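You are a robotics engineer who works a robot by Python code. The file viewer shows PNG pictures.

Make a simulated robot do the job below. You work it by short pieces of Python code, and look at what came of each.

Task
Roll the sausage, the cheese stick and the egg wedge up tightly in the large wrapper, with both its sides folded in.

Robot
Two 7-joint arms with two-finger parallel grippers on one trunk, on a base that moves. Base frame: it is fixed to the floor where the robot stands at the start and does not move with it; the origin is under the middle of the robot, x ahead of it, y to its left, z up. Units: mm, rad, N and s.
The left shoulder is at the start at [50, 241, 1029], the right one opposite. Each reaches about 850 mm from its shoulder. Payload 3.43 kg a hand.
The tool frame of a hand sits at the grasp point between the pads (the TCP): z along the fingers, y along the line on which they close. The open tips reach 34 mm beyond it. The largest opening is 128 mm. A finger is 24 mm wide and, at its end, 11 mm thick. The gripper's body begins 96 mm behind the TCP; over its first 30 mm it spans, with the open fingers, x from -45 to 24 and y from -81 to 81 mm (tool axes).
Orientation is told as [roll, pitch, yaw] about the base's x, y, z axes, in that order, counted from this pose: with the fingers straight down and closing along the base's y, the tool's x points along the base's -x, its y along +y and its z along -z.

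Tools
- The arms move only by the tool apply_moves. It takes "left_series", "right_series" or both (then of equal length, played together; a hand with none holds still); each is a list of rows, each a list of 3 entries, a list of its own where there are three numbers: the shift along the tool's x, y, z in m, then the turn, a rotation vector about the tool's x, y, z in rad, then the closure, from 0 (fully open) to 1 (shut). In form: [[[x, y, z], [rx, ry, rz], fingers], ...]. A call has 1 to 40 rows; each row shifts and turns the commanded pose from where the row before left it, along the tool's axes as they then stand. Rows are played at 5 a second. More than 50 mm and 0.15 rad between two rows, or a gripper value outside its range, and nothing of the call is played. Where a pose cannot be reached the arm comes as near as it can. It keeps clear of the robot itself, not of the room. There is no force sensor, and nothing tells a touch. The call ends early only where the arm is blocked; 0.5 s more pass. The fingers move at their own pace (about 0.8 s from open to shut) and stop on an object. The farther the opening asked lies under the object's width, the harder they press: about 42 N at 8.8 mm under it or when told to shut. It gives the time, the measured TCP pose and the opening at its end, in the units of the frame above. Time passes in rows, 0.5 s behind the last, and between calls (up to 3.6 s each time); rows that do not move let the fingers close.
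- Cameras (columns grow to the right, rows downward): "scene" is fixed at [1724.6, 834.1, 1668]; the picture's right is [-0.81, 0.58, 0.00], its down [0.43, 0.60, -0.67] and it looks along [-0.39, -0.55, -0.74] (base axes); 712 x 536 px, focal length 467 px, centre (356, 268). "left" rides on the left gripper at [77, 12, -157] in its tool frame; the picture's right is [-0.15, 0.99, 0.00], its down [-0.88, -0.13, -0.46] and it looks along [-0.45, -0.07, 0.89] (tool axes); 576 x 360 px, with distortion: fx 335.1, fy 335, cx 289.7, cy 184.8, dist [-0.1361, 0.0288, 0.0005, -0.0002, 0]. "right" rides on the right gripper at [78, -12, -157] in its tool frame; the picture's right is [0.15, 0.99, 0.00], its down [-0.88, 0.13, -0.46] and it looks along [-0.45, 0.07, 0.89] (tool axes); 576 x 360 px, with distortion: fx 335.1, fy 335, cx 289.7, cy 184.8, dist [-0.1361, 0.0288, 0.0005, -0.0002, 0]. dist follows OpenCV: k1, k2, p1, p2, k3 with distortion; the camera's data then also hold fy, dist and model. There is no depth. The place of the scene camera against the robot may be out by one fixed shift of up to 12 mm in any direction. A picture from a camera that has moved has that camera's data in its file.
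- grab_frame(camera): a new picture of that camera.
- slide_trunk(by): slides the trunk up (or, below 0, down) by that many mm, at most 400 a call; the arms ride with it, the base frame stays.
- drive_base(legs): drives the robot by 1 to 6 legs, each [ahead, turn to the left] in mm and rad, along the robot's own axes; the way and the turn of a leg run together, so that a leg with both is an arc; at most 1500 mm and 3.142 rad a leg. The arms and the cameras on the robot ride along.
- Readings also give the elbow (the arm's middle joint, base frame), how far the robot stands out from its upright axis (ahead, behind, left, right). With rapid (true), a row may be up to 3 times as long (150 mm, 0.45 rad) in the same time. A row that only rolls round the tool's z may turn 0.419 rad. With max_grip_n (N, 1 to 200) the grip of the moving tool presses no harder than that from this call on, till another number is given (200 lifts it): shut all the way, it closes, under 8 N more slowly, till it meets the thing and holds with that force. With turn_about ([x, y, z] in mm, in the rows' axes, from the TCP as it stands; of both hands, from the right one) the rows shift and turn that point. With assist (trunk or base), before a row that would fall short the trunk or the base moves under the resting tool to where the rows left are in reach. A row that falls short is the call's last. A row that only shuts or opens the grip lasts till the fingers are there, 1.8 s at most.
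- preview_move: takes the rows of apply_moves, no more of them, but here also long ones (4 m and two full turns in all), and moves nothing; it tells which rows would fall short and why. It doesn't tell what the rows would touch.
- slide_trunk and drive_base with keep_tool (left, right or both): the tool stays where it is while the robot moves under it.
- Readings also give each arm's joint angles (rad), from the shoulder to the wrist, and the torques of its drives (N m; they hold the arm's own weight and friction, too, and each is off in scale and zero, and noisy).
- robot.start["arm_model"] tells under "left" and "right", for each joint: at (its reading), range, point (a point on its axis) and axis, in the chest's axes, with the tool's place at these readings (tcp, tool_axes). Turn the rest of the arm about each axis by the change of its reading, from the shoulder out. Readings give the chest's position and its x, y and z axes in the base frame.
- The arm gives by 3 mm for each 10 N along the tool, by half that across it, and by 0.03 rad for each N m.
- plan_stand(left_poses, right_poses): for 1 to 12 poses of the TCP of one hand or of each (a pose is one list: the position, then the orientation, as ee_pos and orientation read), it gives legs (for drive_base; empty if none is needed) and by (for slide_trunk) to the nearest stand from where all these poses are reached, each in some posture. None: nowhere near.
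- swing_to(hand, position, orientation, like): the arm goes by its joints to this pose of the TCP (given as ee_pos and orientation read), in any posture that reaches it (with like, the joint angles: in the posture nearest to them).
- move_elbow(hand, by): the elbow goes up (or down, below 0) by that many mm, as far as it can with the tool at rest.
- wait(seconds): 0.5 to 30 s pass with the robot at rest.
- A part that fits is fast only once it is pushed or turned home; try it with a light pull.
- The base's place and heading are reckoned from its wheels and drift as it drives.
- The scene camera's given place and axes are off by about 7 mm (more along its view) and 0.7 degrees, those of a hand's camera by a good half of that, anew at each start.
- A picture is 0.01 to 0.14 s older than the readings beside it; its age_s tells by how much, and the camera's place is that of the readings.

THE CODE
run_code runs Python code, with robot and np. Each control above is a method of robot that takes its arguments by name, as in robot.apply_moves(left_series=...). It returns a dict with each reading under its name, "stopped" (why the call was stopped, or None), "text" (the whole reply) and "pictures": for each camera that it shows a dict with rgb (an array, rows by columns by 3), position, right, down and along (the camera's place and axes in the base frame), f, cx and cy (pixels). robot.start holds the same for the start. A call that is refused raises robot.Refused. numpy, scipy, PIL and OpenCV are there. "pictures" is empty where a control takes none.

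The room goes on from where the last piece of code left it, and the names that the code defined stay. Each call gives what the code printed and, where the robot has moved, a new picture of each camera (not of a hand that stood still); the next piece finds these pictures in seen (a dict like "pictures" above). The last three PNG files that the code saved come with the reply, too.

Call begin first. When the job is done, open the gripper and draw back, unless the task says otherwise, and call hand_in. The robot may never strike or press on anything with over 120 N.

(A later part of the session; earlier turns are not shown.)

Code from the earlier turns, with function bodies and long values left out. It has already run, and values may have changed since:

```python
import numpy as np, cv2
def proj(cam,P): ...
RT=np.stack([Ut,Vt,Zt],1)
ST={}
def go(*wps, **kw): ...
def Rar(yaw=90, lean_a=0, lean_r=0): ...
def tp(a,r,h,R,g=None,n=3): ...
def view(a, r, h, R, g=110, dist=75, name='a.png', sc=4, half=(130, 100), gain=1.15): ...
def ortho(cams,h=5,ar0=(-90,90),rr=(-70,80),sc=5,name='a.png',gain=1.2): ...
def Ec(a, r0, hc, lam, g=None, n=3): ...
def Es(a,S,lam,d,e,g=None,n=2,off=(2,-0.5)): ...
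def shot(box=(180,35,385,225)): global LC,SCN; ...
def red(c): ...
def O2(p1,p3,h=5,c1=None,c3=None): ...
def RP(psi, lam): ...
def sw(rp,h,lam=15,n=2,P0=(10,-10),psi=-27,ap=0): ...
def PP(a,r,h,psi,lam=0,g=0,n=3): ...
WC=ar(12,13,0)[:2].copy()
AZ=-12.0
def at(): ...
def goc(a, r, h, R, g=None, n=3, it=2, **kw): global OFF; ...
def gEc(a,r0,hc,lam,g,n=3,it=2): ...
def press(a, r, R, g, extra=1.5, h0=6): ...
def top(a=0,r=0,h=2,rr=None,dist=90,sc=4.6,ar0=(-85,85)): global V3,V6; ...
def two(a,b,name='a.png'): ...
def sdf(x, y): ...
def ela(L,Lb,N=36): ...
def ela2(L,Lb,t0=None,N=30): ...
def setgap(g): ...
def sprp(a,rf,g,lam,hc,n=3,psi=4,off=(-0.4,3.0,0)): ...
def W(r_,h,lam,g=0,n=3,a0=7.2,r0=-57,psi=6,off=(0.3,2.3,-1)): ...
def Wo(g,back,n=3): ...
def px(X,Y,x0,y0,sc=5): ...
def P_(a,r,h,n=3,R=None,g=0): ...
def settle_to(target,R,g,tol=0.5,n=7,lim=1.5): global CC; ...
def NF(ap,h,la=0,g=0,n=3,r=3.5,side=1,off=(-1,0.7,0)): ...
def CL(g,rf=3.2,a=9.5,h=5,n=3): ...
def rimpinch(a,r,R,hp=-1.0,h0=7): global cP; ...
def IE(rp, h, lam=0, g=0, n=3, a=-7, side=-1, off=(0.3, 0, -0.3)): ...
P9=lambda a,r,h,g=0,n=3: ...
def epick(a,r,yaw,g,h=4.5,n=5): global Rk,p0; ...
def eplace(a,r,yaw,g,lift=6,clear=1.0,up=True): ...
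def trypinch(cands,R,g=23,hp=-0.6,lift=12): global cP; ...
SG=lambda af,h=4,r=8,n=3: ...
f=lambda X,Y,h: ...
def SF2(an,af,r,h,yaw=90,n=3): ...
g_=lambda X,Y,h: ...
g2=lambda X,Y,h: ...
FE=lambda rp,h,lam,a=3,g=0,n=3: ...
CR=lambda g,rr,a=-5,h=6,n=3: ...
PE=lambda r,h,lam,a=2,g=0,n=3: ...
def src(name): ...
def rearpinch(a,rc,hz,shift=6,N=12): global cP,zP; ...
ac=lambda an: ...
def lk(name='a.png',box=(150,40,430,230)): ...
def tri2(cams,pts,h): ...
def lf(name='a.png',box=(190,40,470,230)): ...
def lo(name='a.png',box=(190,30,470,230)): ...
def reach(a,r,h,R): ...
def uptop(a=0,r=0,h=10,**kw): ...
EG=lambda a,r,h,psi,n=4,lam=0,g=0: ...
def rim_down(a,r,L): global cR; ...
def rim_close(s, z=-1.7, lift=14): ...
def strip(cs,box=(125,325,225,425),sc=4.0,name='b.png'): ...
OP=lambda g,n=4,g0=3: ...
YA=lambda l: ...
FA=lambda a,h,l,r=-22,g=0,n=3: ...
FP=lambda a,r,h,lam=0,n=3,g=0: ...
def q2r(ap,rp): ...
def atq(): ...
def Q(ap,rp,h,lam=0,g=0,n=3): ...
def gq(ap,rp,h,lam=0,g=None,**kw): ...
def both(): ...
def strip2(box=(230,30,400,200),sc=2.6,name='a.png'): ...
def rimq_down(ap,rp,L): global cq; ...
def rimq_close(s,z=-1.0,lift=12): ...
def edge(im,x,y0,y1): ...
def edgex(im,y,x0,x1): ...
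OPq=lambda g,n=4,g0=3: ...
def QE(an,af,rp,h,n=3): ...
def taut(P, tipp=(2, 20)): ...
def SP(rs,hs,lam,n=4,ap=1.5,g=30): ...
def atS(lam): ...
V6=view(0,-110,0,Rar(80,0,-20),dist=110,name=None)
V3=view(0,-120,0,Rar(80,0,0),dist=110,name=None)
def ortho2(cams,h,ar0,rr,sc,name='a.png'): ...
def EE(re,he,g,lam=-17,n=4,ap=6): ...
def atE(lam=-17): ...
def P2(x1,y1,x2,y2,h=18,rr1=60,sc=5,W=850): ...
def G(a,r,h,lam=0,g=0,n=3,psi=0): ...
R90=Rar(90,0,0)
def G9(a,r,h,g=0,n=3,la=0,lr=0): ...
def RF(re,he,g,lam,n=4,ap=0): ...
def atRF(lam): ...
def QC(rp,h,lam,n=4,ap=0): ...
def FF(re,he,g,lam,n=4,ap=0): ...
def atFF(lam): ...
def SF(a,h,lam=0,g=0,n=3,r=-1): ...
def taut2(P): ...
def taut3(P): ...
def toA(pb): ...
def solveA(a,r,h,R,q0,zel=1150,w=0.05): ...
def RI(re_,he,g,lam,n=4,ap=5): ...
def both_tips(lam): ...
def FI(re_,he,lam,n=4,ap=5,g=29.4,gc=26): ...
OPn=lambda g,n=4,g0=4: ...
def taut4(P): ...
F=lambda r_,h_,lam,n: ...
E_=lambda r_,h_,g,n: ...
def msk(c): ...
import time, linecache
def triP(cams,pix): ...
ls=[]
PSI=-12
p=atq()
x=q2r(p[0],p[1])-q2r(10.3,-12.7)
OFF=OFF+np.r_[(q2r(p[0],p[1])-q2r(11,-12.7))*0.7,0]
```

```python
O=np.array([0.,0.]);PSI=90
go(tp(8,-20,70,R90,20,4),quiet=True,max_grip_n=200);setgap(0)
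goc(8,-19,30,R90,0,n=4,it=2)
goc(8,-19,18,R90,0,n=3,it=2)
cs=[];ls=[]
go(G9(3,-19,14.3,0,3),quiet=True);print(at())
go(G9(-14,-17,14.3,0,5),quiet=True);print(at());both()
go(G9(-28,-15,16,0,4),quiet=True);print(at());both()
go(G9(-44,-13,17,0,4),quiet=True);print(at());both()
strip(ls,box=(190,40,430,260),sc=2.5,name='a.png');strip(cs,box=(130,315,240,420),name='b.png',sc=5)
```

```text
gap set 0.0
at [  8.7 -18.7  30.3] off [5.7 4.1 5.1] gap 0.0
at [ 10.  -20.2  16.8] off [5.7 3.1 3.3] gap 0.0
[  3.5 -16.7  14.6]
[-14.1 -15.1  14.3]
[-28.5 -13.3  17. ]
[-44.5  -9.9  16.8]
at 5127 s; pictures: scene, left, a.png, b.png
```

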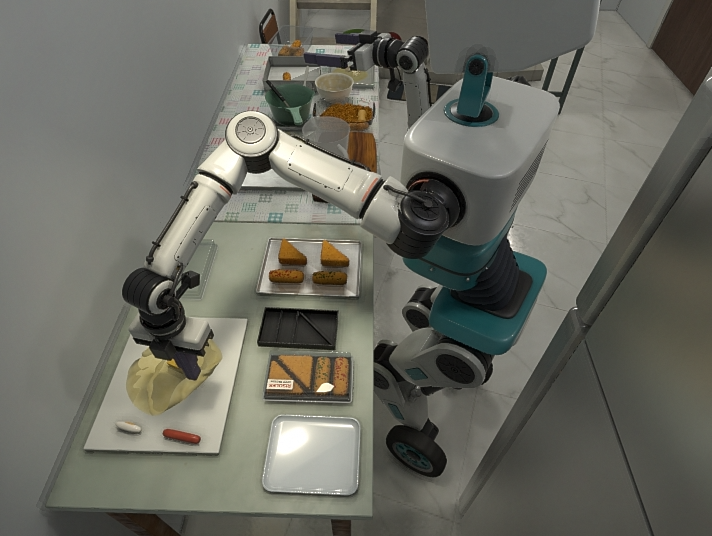

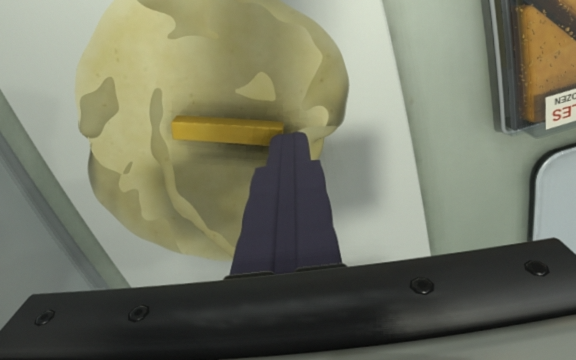

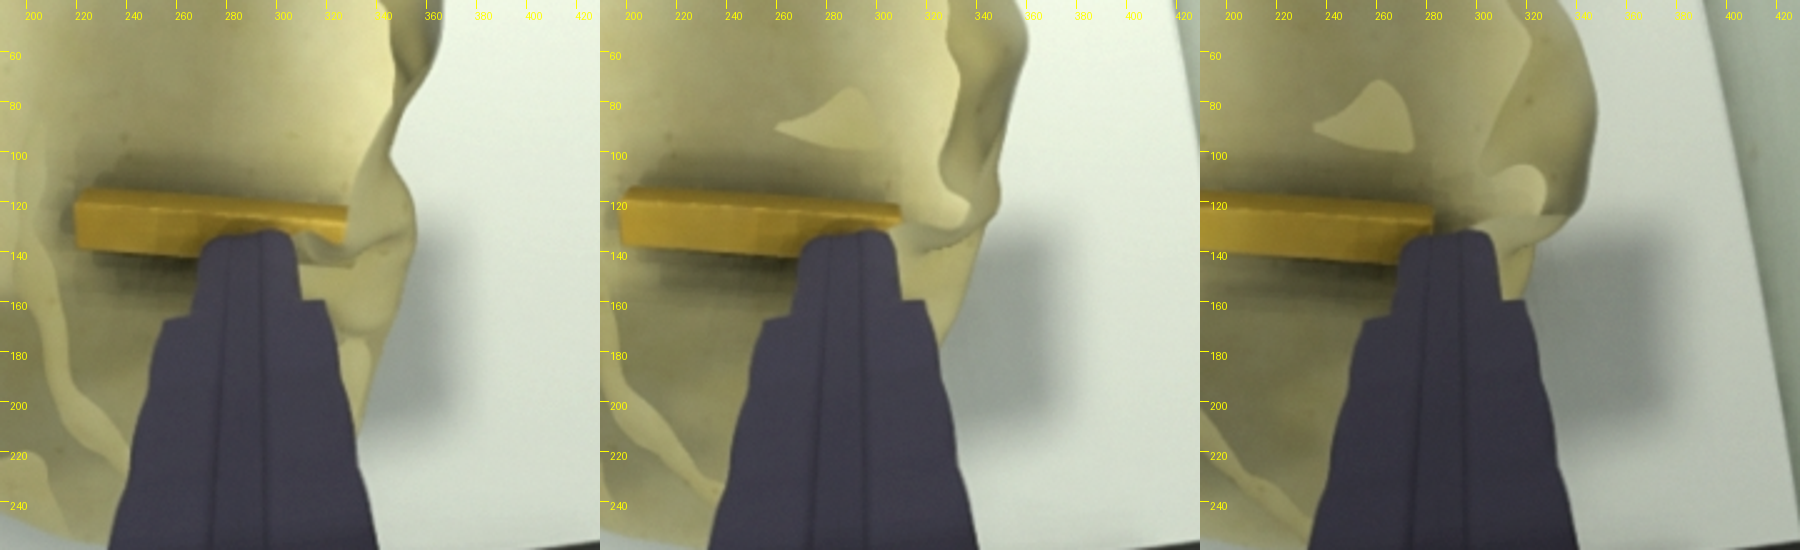

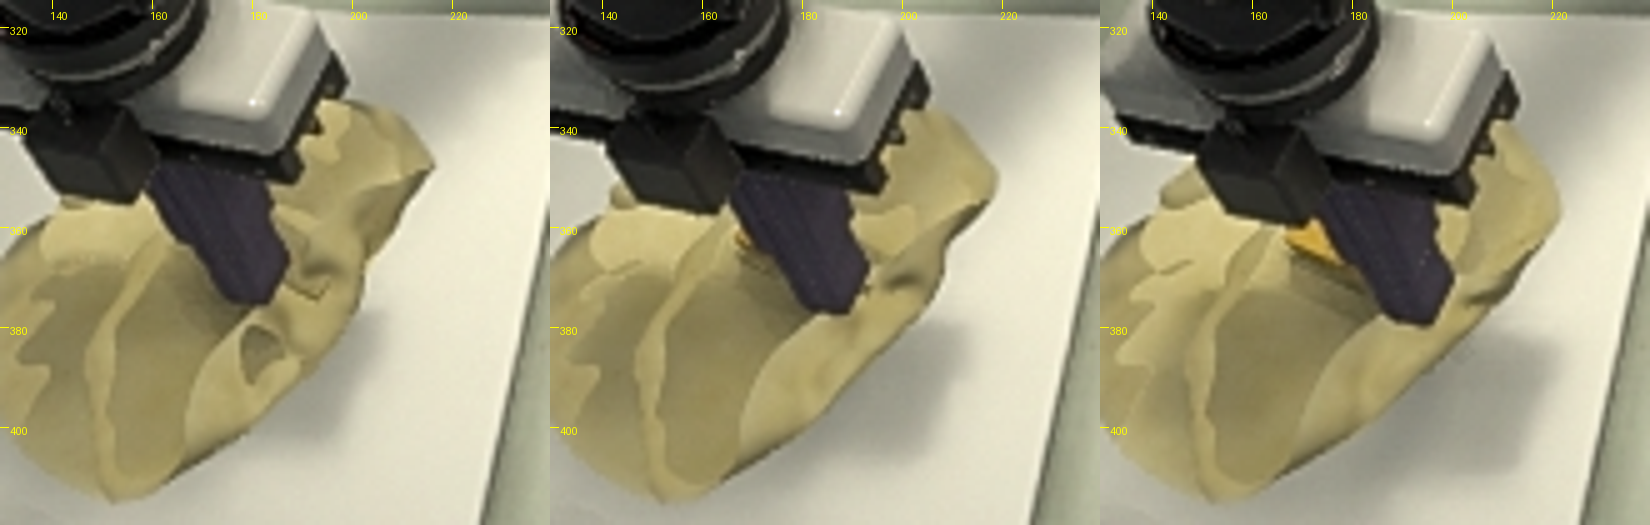

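```python
cs=[];ls=[]
go(G9(-54,-10,12,0,4),quiet=True);print(at());both()
go(G9(-66,-6,9,0,4),quiet=True);print(at());both()
go(G9(-80,-2,8,0,4),quiet=True);print(at());both()
strip(ls,box=(150,40,390,260),sc=2.5,name='b.png');strip(cs,box=(130,315,240,420),name='c.png',sc=5)
go(G9(-80,-2,45,0,4),quiet=True)
uptop(0,-25,h=9,rr=(-125,115),ar0=(-105,105),sc=3.8)
```

```text
[-53.4  -8.9  14.3]
[-66.6  -5.3   9.6]
[-81.7   0.7   9.3]
at 5136 s; pictures: scene, left, b.png, c.png, a.png
```

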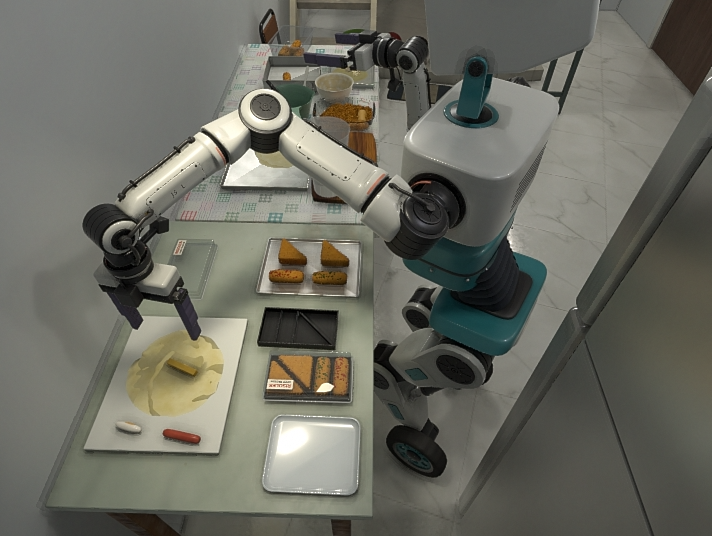

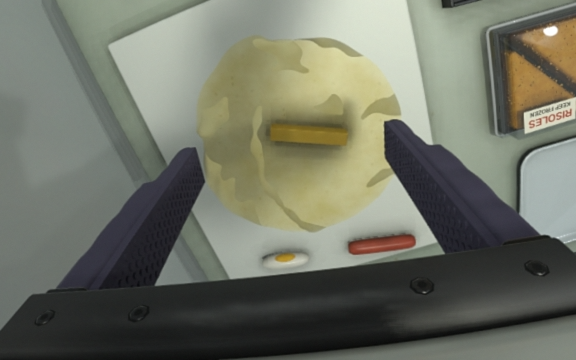

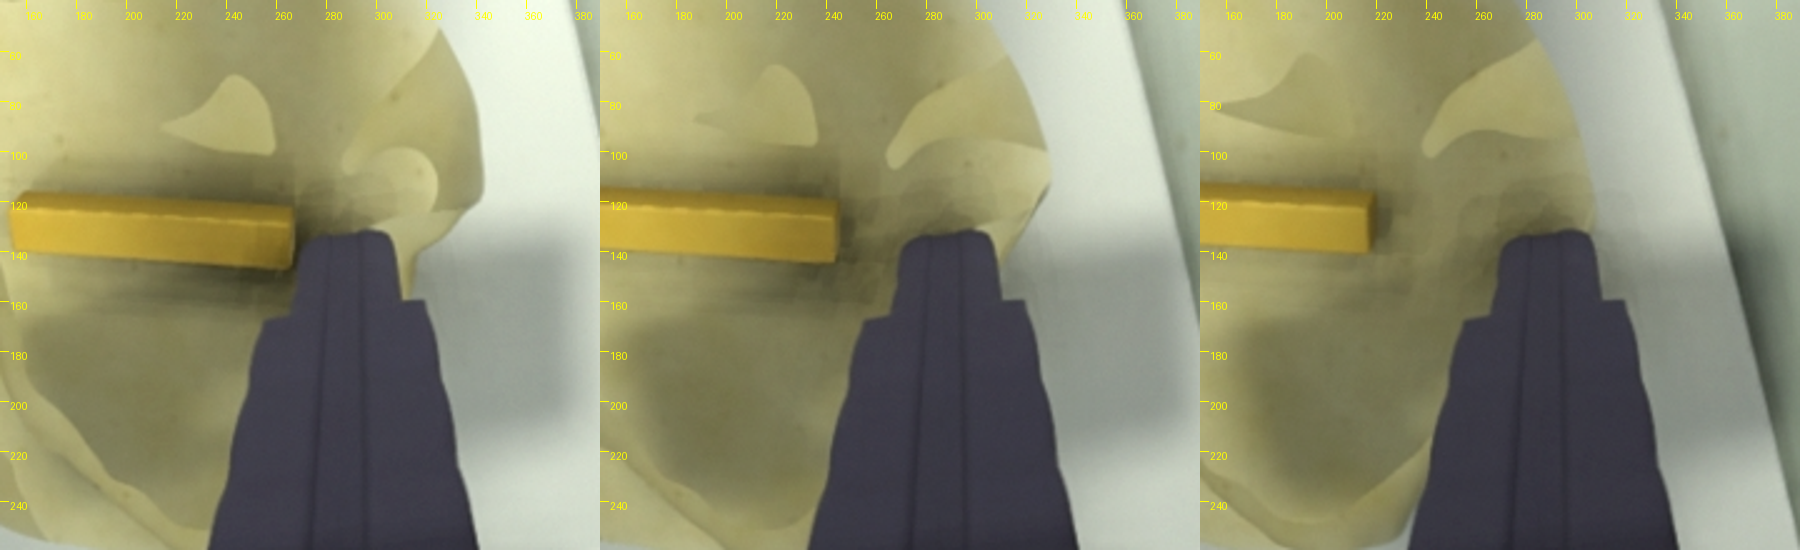

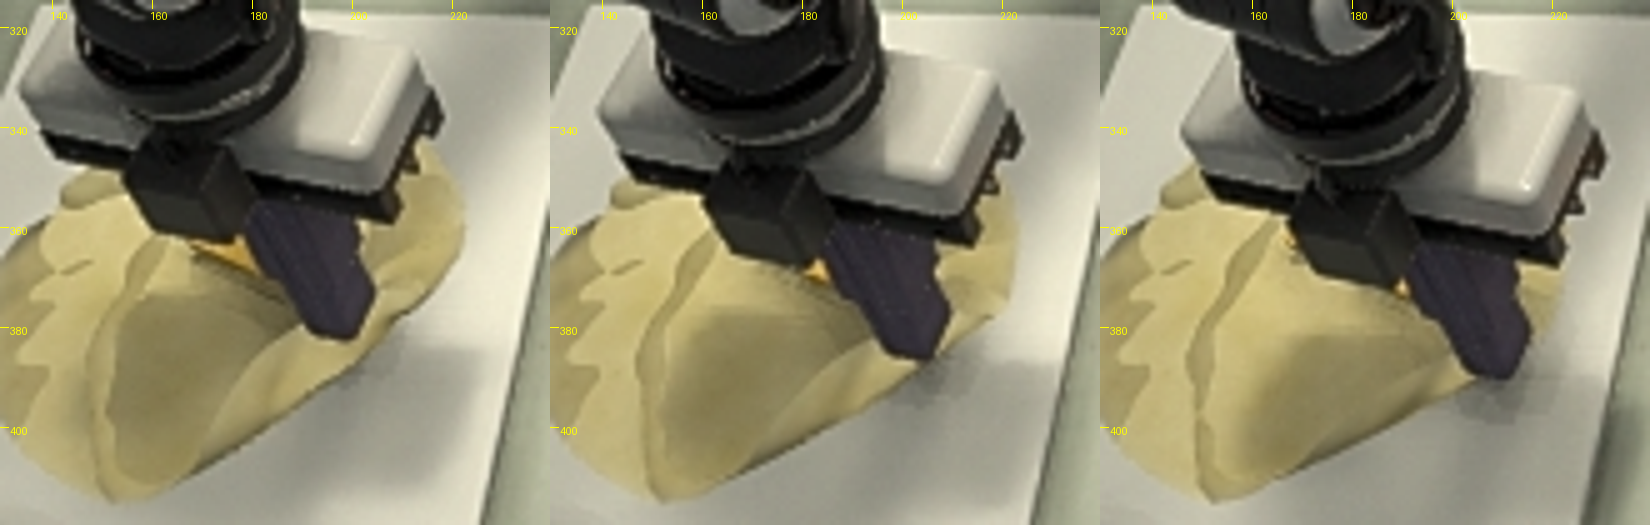

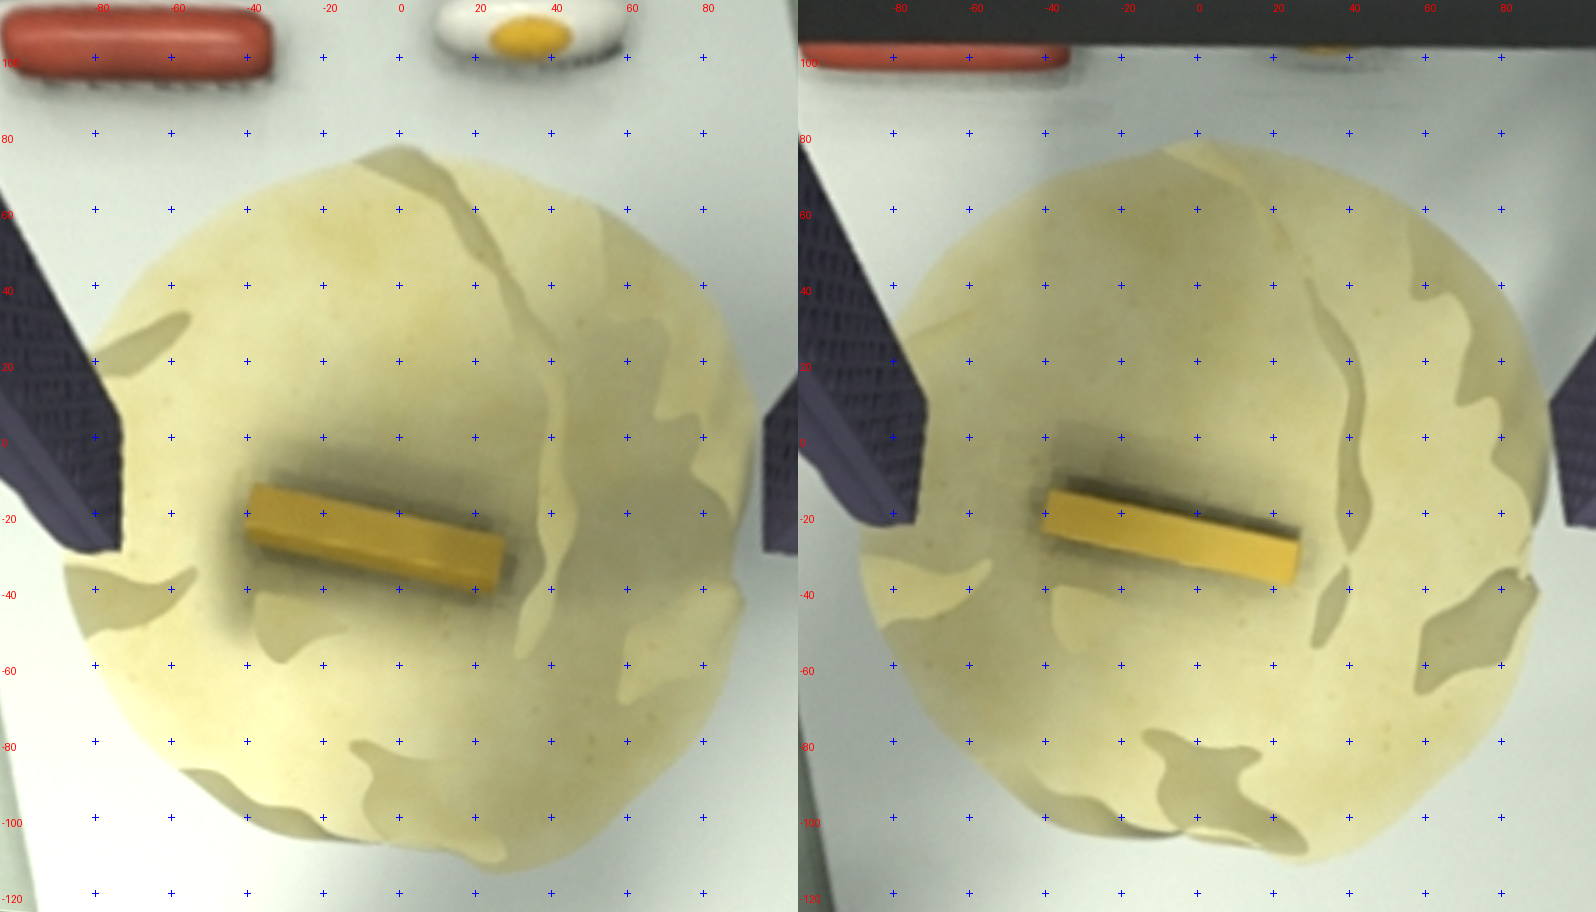

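```python
V3b=view(0,-16,0,Rar(90,0,-12),g=127,dist=130,name=None)
def orthoimg(c,h,ar0,rr,sc):
    A,R_=np.meshgrid(np.arange(ar0[0],ar0[1],1/sc),np.arange(rr[1],rr[0],-1/sc))
    t=np.radians(AZ);Pt=np.stack([WC[0]+A*np.cos(t)-R_*np.sin(t),WC[1]+A*np.sin(t)+R_*np.cos(t),0*A+793.2+h],-1).reshape(-1,3)
    uv=proj(c,Pt@RT.T).astype(np.float32).reshape(*A.shape,2)
    return cv2.remap(c['rgb'],uv[...,0],uv[...,1],cv2.INTER_CUBIC),A,R_
im,A_,R2=orthoimg(V3b,1.3,(-115,115),(-130,95),4)
f=im.astype(float);m=((f[...,1]-f[...,2])/(f[...,1]+1)>0.14).astype(np.uint8)
m=cv2.morphologyEx(m,cv2.MORPH_OPEN,np.ones((5,5)))
cn=max(cv2.findContours(m,cv2.RETR_EXTERNAL,cv2.CHAIN_APPROX_NONE)[0],key=len)[:,0]
P=np.c_[A_[cn[:,1],cn[:,0]],R2[cn[:,1],cn[:,0]]]
from scipy.optimize import least_squares
s=least_squares(lambda x:np.linalg.norm(P-x[:2],axis=1)-x[2],[0,-16,95],loss='cauchy',f_scale=1).x;print(s)
ang=np.degrees(np.arctan2(P[:,1]-s[1],P[:,0]-s[0]));rad=np.linalg.norm(P-s[:2],axis=1)
print([(a,round(float(np.median(rad[np.abs((ang-a+180)%360-180)<3])),1)) for a in range(-180,180,12)])
ortho([V3b],h=1.3,rr=(-130,125),ar0=(-115,115),sc=4);print(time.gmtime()[3:5])
```

```text
[  3.95 -15.82  95.77]
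[(-180, 95.0), (-168, 95.8), (-156, 95.5), (-144, 95.8), (-132, 95.2), (-120, 96.3), (-108, 95.9), (-96, 92.1), (-84, 95.0), (-72, 103.0), (-60, 101.7), (-48, 99.2), (-36, 98.7), (-24, 94.9), (-12, 89.1), (0, 90.5), (12, 95.1), (24, 96.1), (36, 97.9), (48, 96.6), (60, 95.6), (72, 95.0), (84, 95.3), (96, 96.4), (108, 94.5), (120, 95.7), (132, 96.1), (144, 96.7), (156, 97.9), (168, 98.8)]
(10, 49)
at 5137 s; pictures: scene, left, a.png
```

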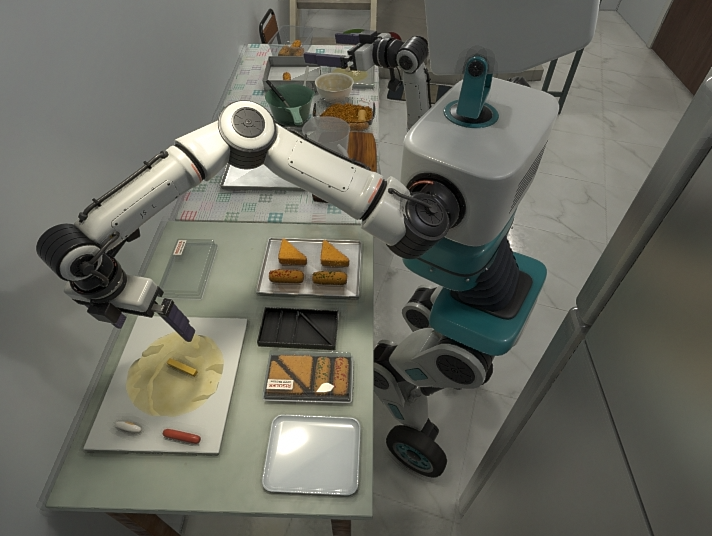

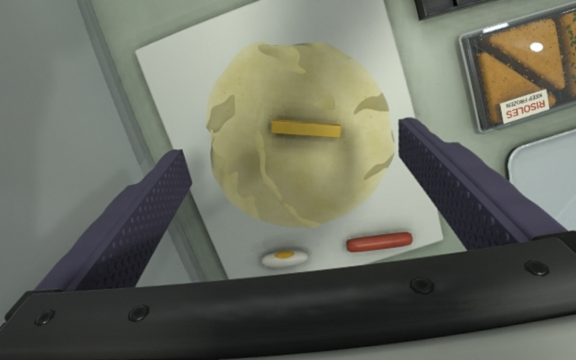

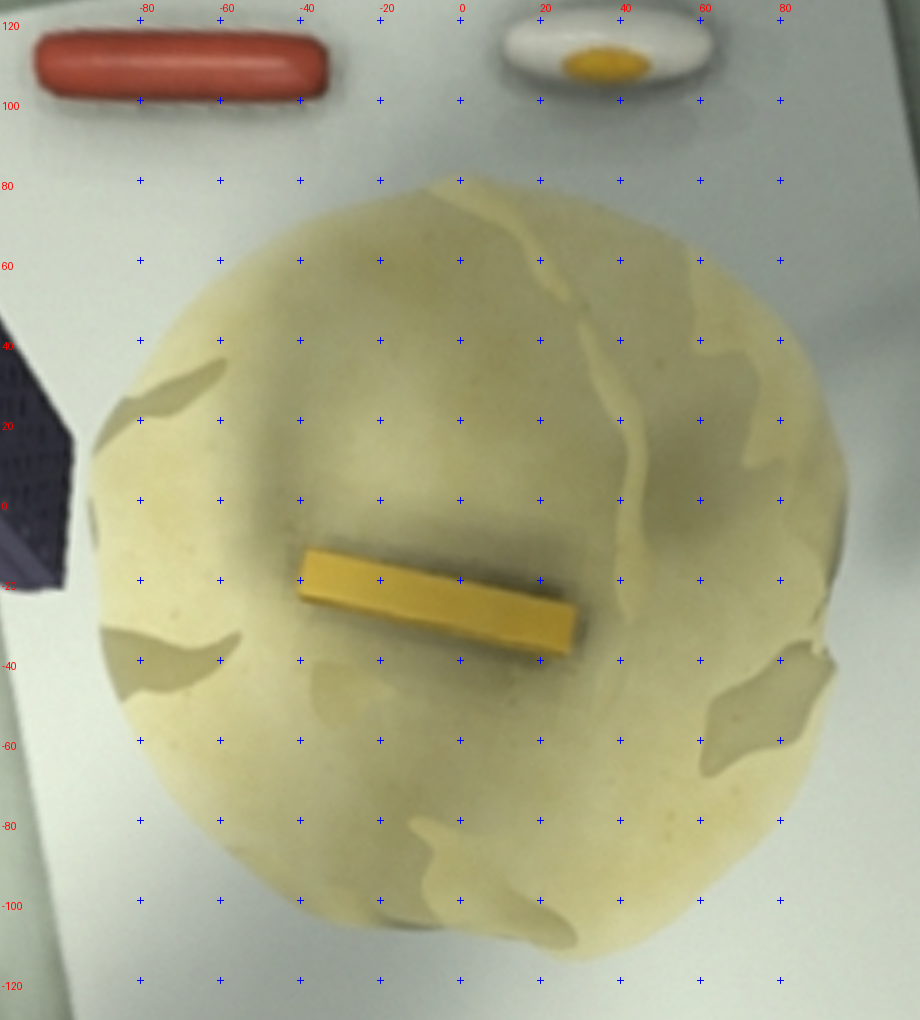

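```python
O=np.array([4.5,-16.5]);PSI=-12
x=q2r(-8,-11.7)
go(tp(x[0],x[1],80,R90,34,5),quiet=True,max_grip_n=200,astep=0.14)
go(tp(x[0],x[1],50,RP(PSI,0),28,7),quiet=True,astep=0.14);setgap(28);print(ST['left_elbow'])
gq(-8.3,-11.7,25,0,28,n=3,it=2)
gq(-8.3,-11.7,13,0,28,n=3,it=2)
cs=[];ls=[]
go(Q(-8.3,-11.7,7,0,28,3),Q(-8.3,-11.7,4,0,28,3),quiet=True);print(atq());both()
go(Q(-8.3,-11.7,4,0,20,3),Q(-8.3,-11.7,4,0,13,3),quiet=True,max_grip_n=4)
go(Q(-8.3,-11.7,4,0,5,3),Q(-8.3,-11.7,4,0,5,4),quiet=True,max_grip_n=4);p0=atq();print(p0,ST['left_finger_gap']);both()
go(Q(-8.3,-11.7,8,0,5,3),Q(0,-12,8,0,5,5),quiet=True);p=atq();print(p)
tg=np.array([p0[0]+8.3,-12.]);OFF=OFF+np.r_[(q2r(p[0],p[1])-q2r(0,-12))*0.8,0]
go(Q(tg[0],tg[1],7,0,5,3),Q(tg[0],tg[1],4,0,5,3),quiet=True);print(atq(),tg)
go(Q(tg[0],tg[1],4,0,16,3),Q(tg[0],tg[1],4,0,24,4),quiet=True,max_grip_n=20);print(atq(),ST['left_finger_gap']);both()
go(Q(0,-12,40,0,24,4),quiet=True)
strip(ls,box=(200,30,400,230),sc=2.8,name='b.png')
uptop(-10,20,h=9,rr=(-65,135),ar0=(-115,75),sc=4)
```

```text
gap set 28.7
[1468.7, 189.8, 1243.3]
at [ -6.7 -26.   26.3] off [4.8 5.9 4. ] gap 28.7
 q [ -9.  -11.6  26.3]
at [ -6.2 -26.5  13.1] off [4.7 5.6 4.1] gap 28.7
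 q [ -8.4 -12.   13.1]
[ -7.4 -12.2   5.1]
[ -7.  -12.    4.3] 11.5
[  0.3 -11.2   7.5]
[  1.3 -11.9   4.1] [  1.3 -12. ]
[  1.2 -11.8   4.2] 24.4
at 5163 s; pictures: scene, left, b.png, a.png
```

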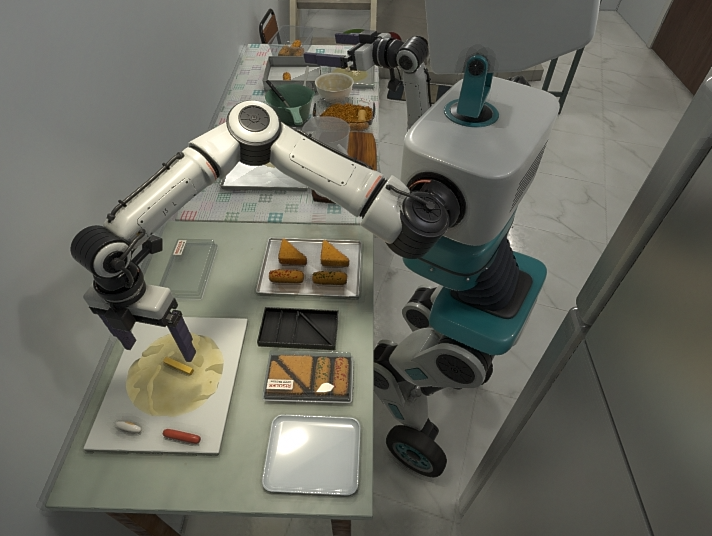

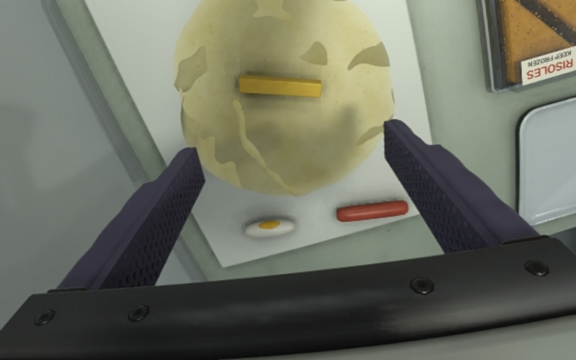

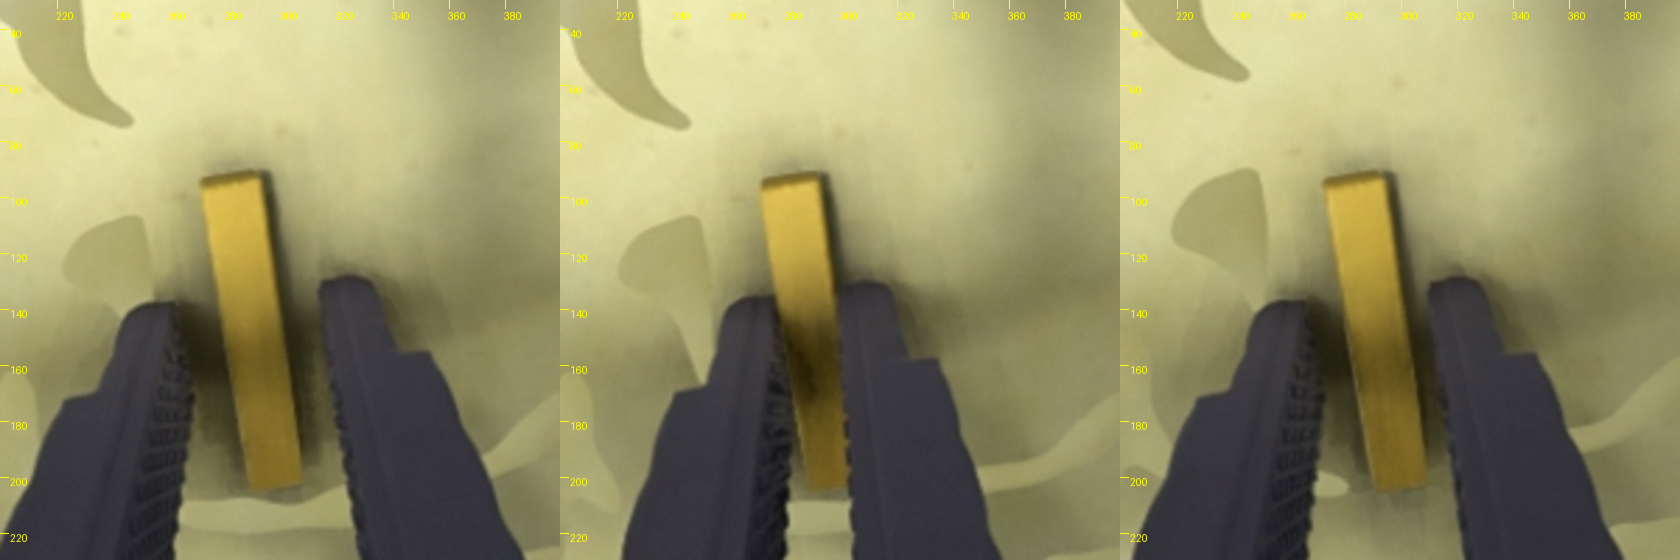

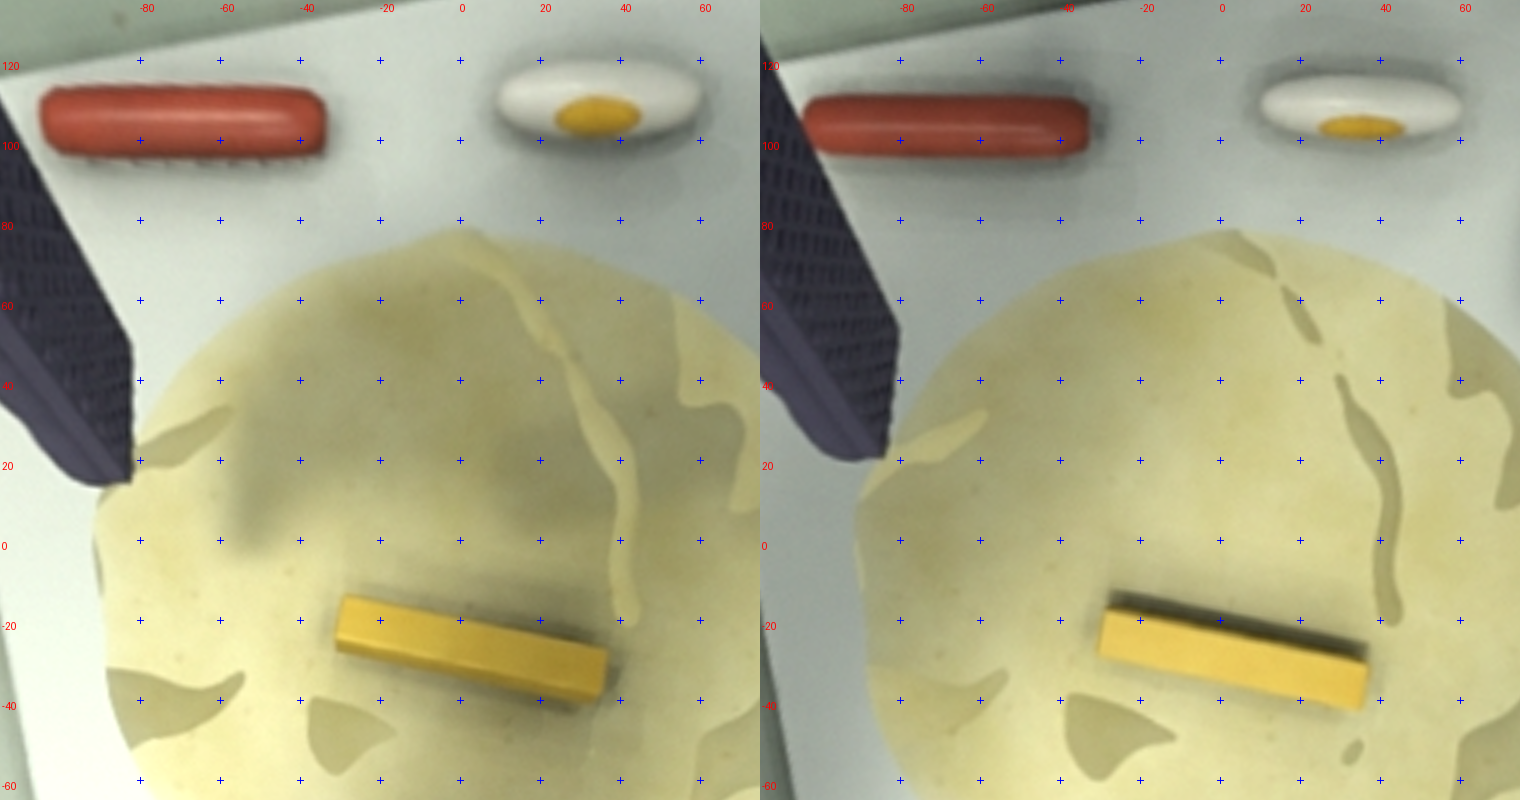

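```python
go(tp(-69,104,85,R90,40,6),quiet=True,max_grip_n=200,astep=0.14)
go(tp(-69,104,55,RP(0,0),32,7),quiet=True,astep=0.14);setgap(32);print(ST['left_elbow'])
goc(-69,104.3,28,RP(0,0),32,n=3,it=2)
goc(-69,104.3,14,RP(0,0),32,n=3,it=2)
cs=[];ls=[]
go(G(-69,104.3,7,0,32,3),G(-69,104.3,3.5,0,32,3),quiet=True);print(at());both()
go(G(-69,104.3,3.5,0,24,3),G(-69,104.3,3.5,0,17,3),quiet=True,max_grip_n=4)
go(G(-69,104.3,3.5,0,9,3),G(-69,104.3,3.5,0,9,4),quiet=True,max_grip_n=4);pS=at();print(pS,ST['left_finger_gap']);both()
go(G(-69,104.3,10,0,9,3),G(-65,100,40,0,9,4),quiet=True);print(at(),ST['left_finger_gap']);both()
strip(ls,box=(200,30,400,230),sc=2.8,name='a.png')
```

```text
gap set 31.7
[1534.2, 259.6, 1237.5]
at [-68.7 104.7  30.5] off [6.2 6.9 6. ] gap 31.7
at [-70.3 103.2  12.7] off [5.7 4.7 3. ] gap 31.7
[-67.6 106.1   4.9]
[-67.8 106.2   4.8] 15.0
[-64.  101.5  40.9] 15.1
at 5177 s; pictures: scene, left, a.png
```

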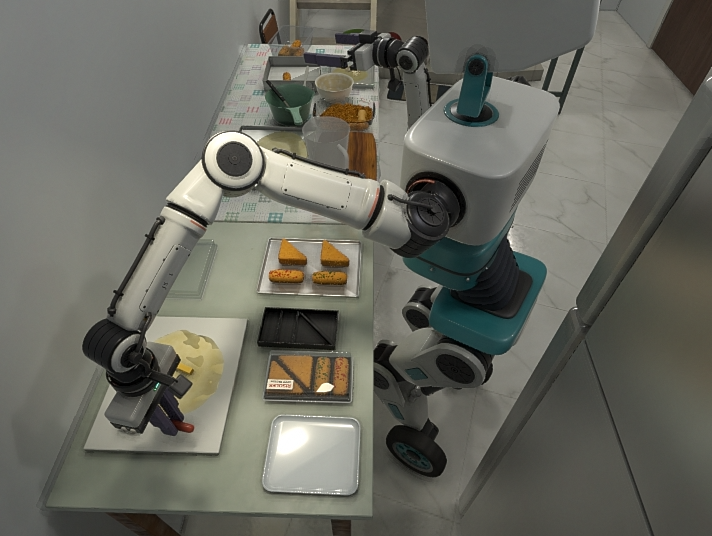

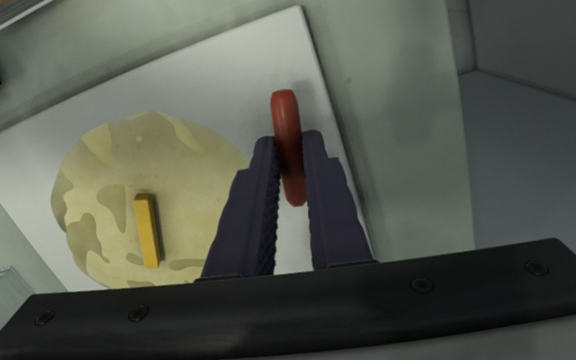

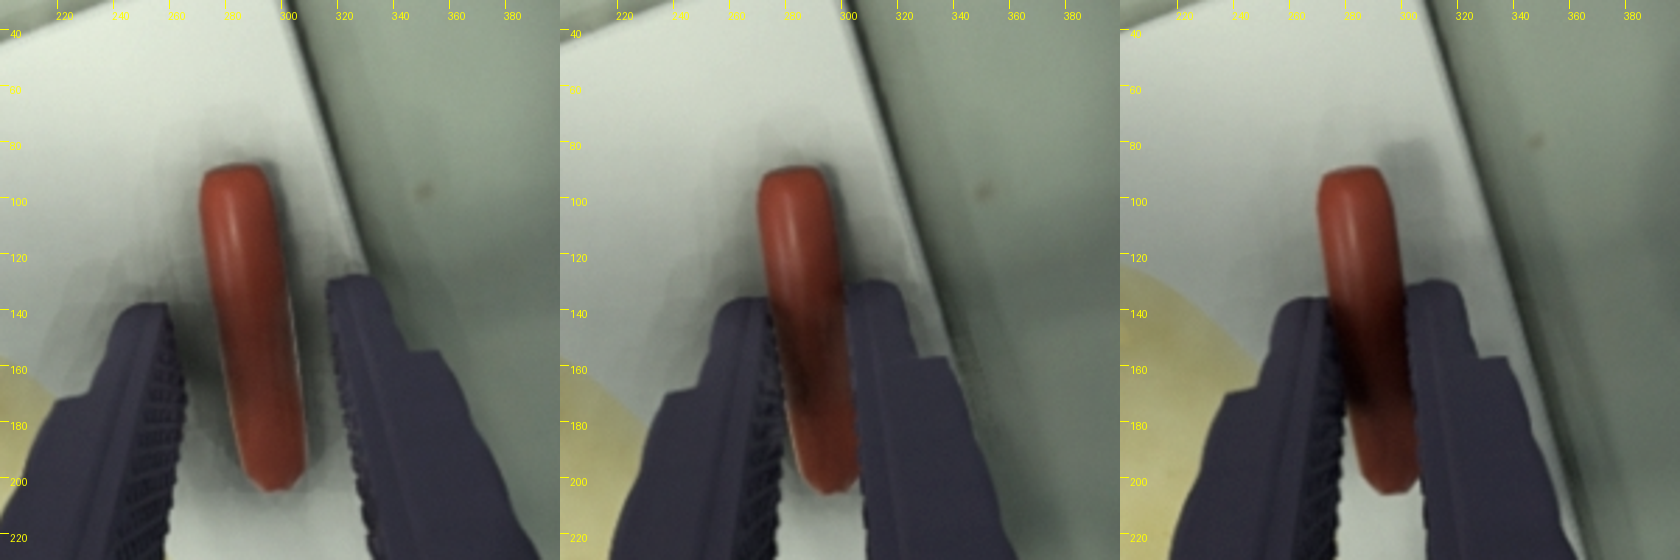

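```python
O=np.array([4.5,-16.5]);PSI=-12
go(Q(1,-40,42,0,9,12),quiet=True);print(atq())
c=Q(1,-40,18,0,9,4);go(c,quiet=True);p=atq();OFF=OFF+np.r_[q2r(p[0],p[1])-q2r(1,-40),p[2]-18];print(p,OFF)
cs=[];ls=[]
go(Q(1,-40,10,0,9,3),Q(1,-40,6.2,0,9,3),quiet=True);print(atq());both()
go(Q(1,-41.5,6.2,0,20,3),Q(1,-42,6.2,0,22,4),quiet=True,max_grip_n=20);print(atq(),ST['left_finger_gap'])
go(Q(1,-42,26,0,22,4),quiet=True);both()
go(RI(-2,26,54,0,4,0),quiet=True,max_grip_n=200);setgap(54)
gq(0,-2-27,14,0,54,n=3,it=2)
go(RI(-2,4.5,54,0,4,0),quiet=True);both_tips(0);both()
strip(ls,box=(200,30,400,230),sc=2.8,name='a.png')
```

```text
[  0.9 -39.7  43.5]
[  1.7 -38.8  19.4] [6.59 5.72 4.43]
[  0.3 -41.2   6.1]
[  1.5 -41.6   6.6] 20.4
gap set 54.2
at [ -1.2 -43.9  13.9] off [5.5 6.4 3.5] gap 54.2
 q [  0.1 -28.   13.9]
a 2.0 front [-57.7   5.7] rear [-3.5  5.7] gap 54.2 elbow z 1227.3
at 5191 s; pictures: scene, left, a.png
```

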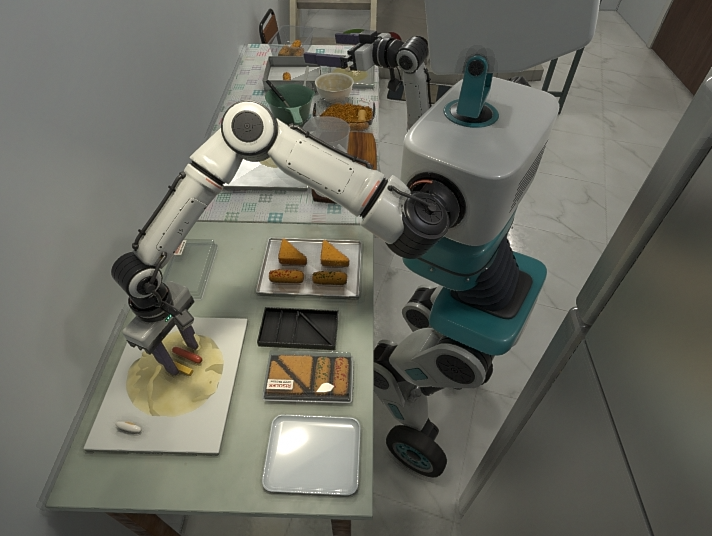

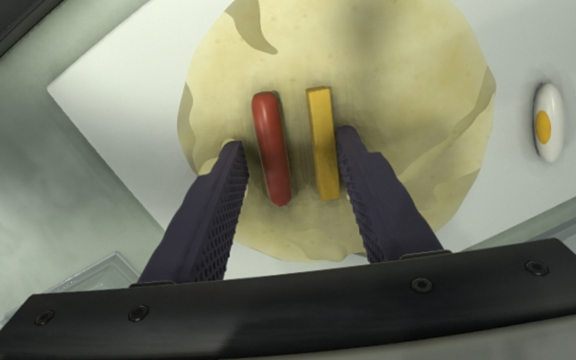

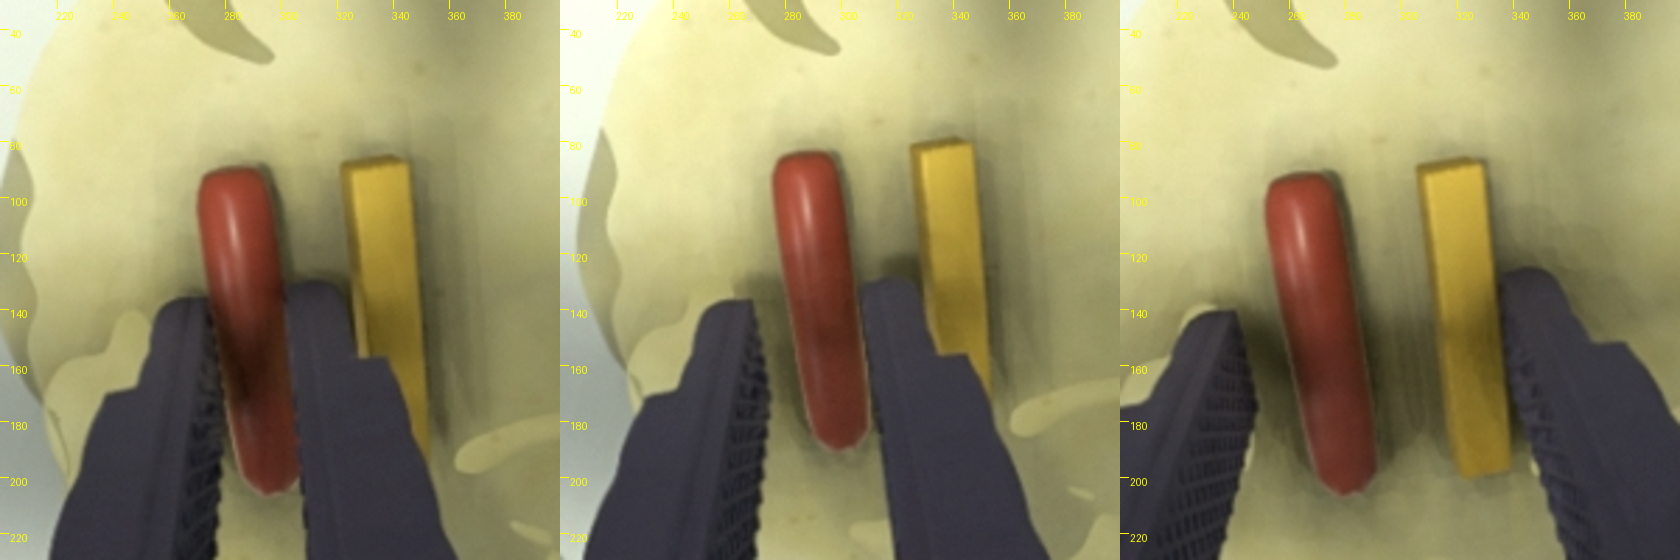

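```python
OFF=OFF+np.r_[q2r(2,-30.6)-q2r(0,-29),1.2]*0.6
cs=[];ls=[]
E=lambda r_,h_,n:EE(r_,h_,54,0,n,0)
go(E(-50,3,4),quiet=True);print(atE(0))
go(E(-48,3,2),E(-42.5,8,4),quiet=True);print(atE(0));both()
go(E(-45,7,2),E(-45,3,3),E(-42.7,3,2),E(-37.3,8,4),quiet=True);print(atE(0));both()
go(E(-40,7,2),E(-40,3,3),E(-37.5,3,2),E(-33.5,7,4),quiet=True);print(atE(0));both()
strip(ls,box=(200,50,370,230),sc=3.4,name='a.png')
```

```text
[  0.2 -49.5   1.5  54.2]
[  2.  -43.6   8.5  54.2]
[ -1.  -37.1   7.7  54.2]
[ -0.8 -33.5   6.5  54.2]
at 5199 s; pictures: scene, left, a.png
```

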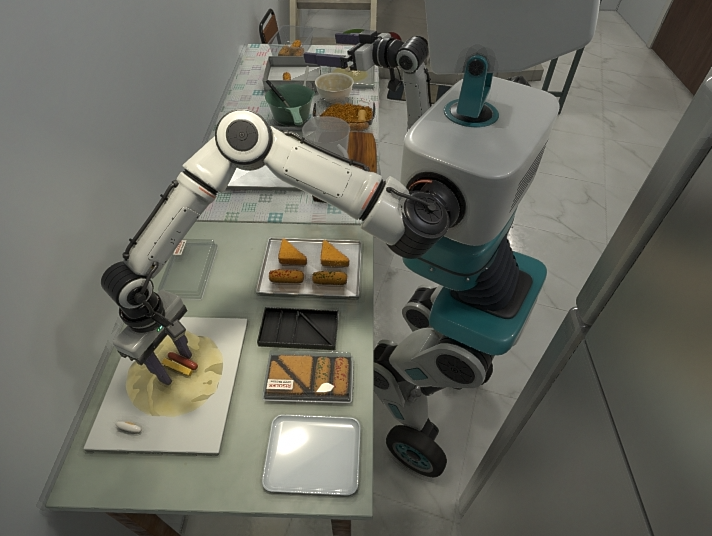

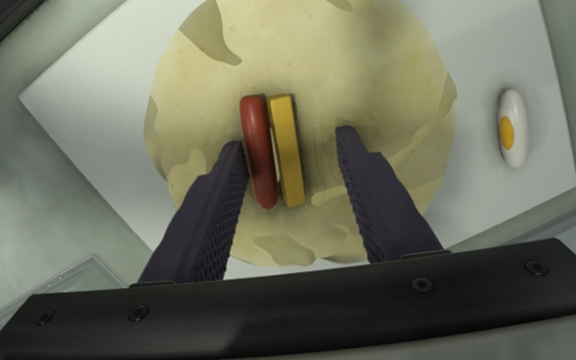

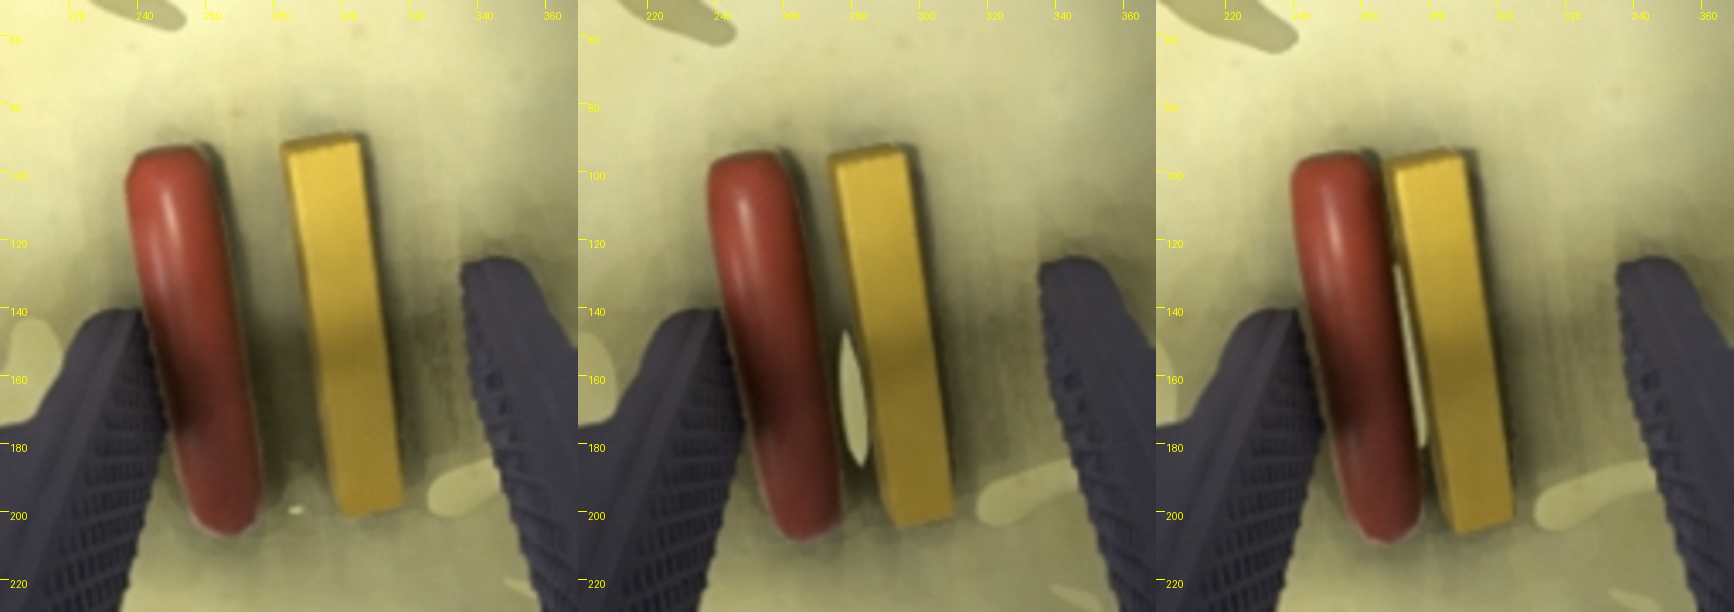

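```python
go(E(-37,8,2),E(-38,45,4),quiet=True)
uptop(10,20,h=9,rr=(-65,135),ar0=(-60,85),sc=5)
T3_,T6_=V3,V6
ortho([V3,V6],h=6,rr=(92,128),ar0=(0,70),sc=12,name='b.png')
```

```text
at 5206 s; pictures: scene, left, a.png, b.png
```

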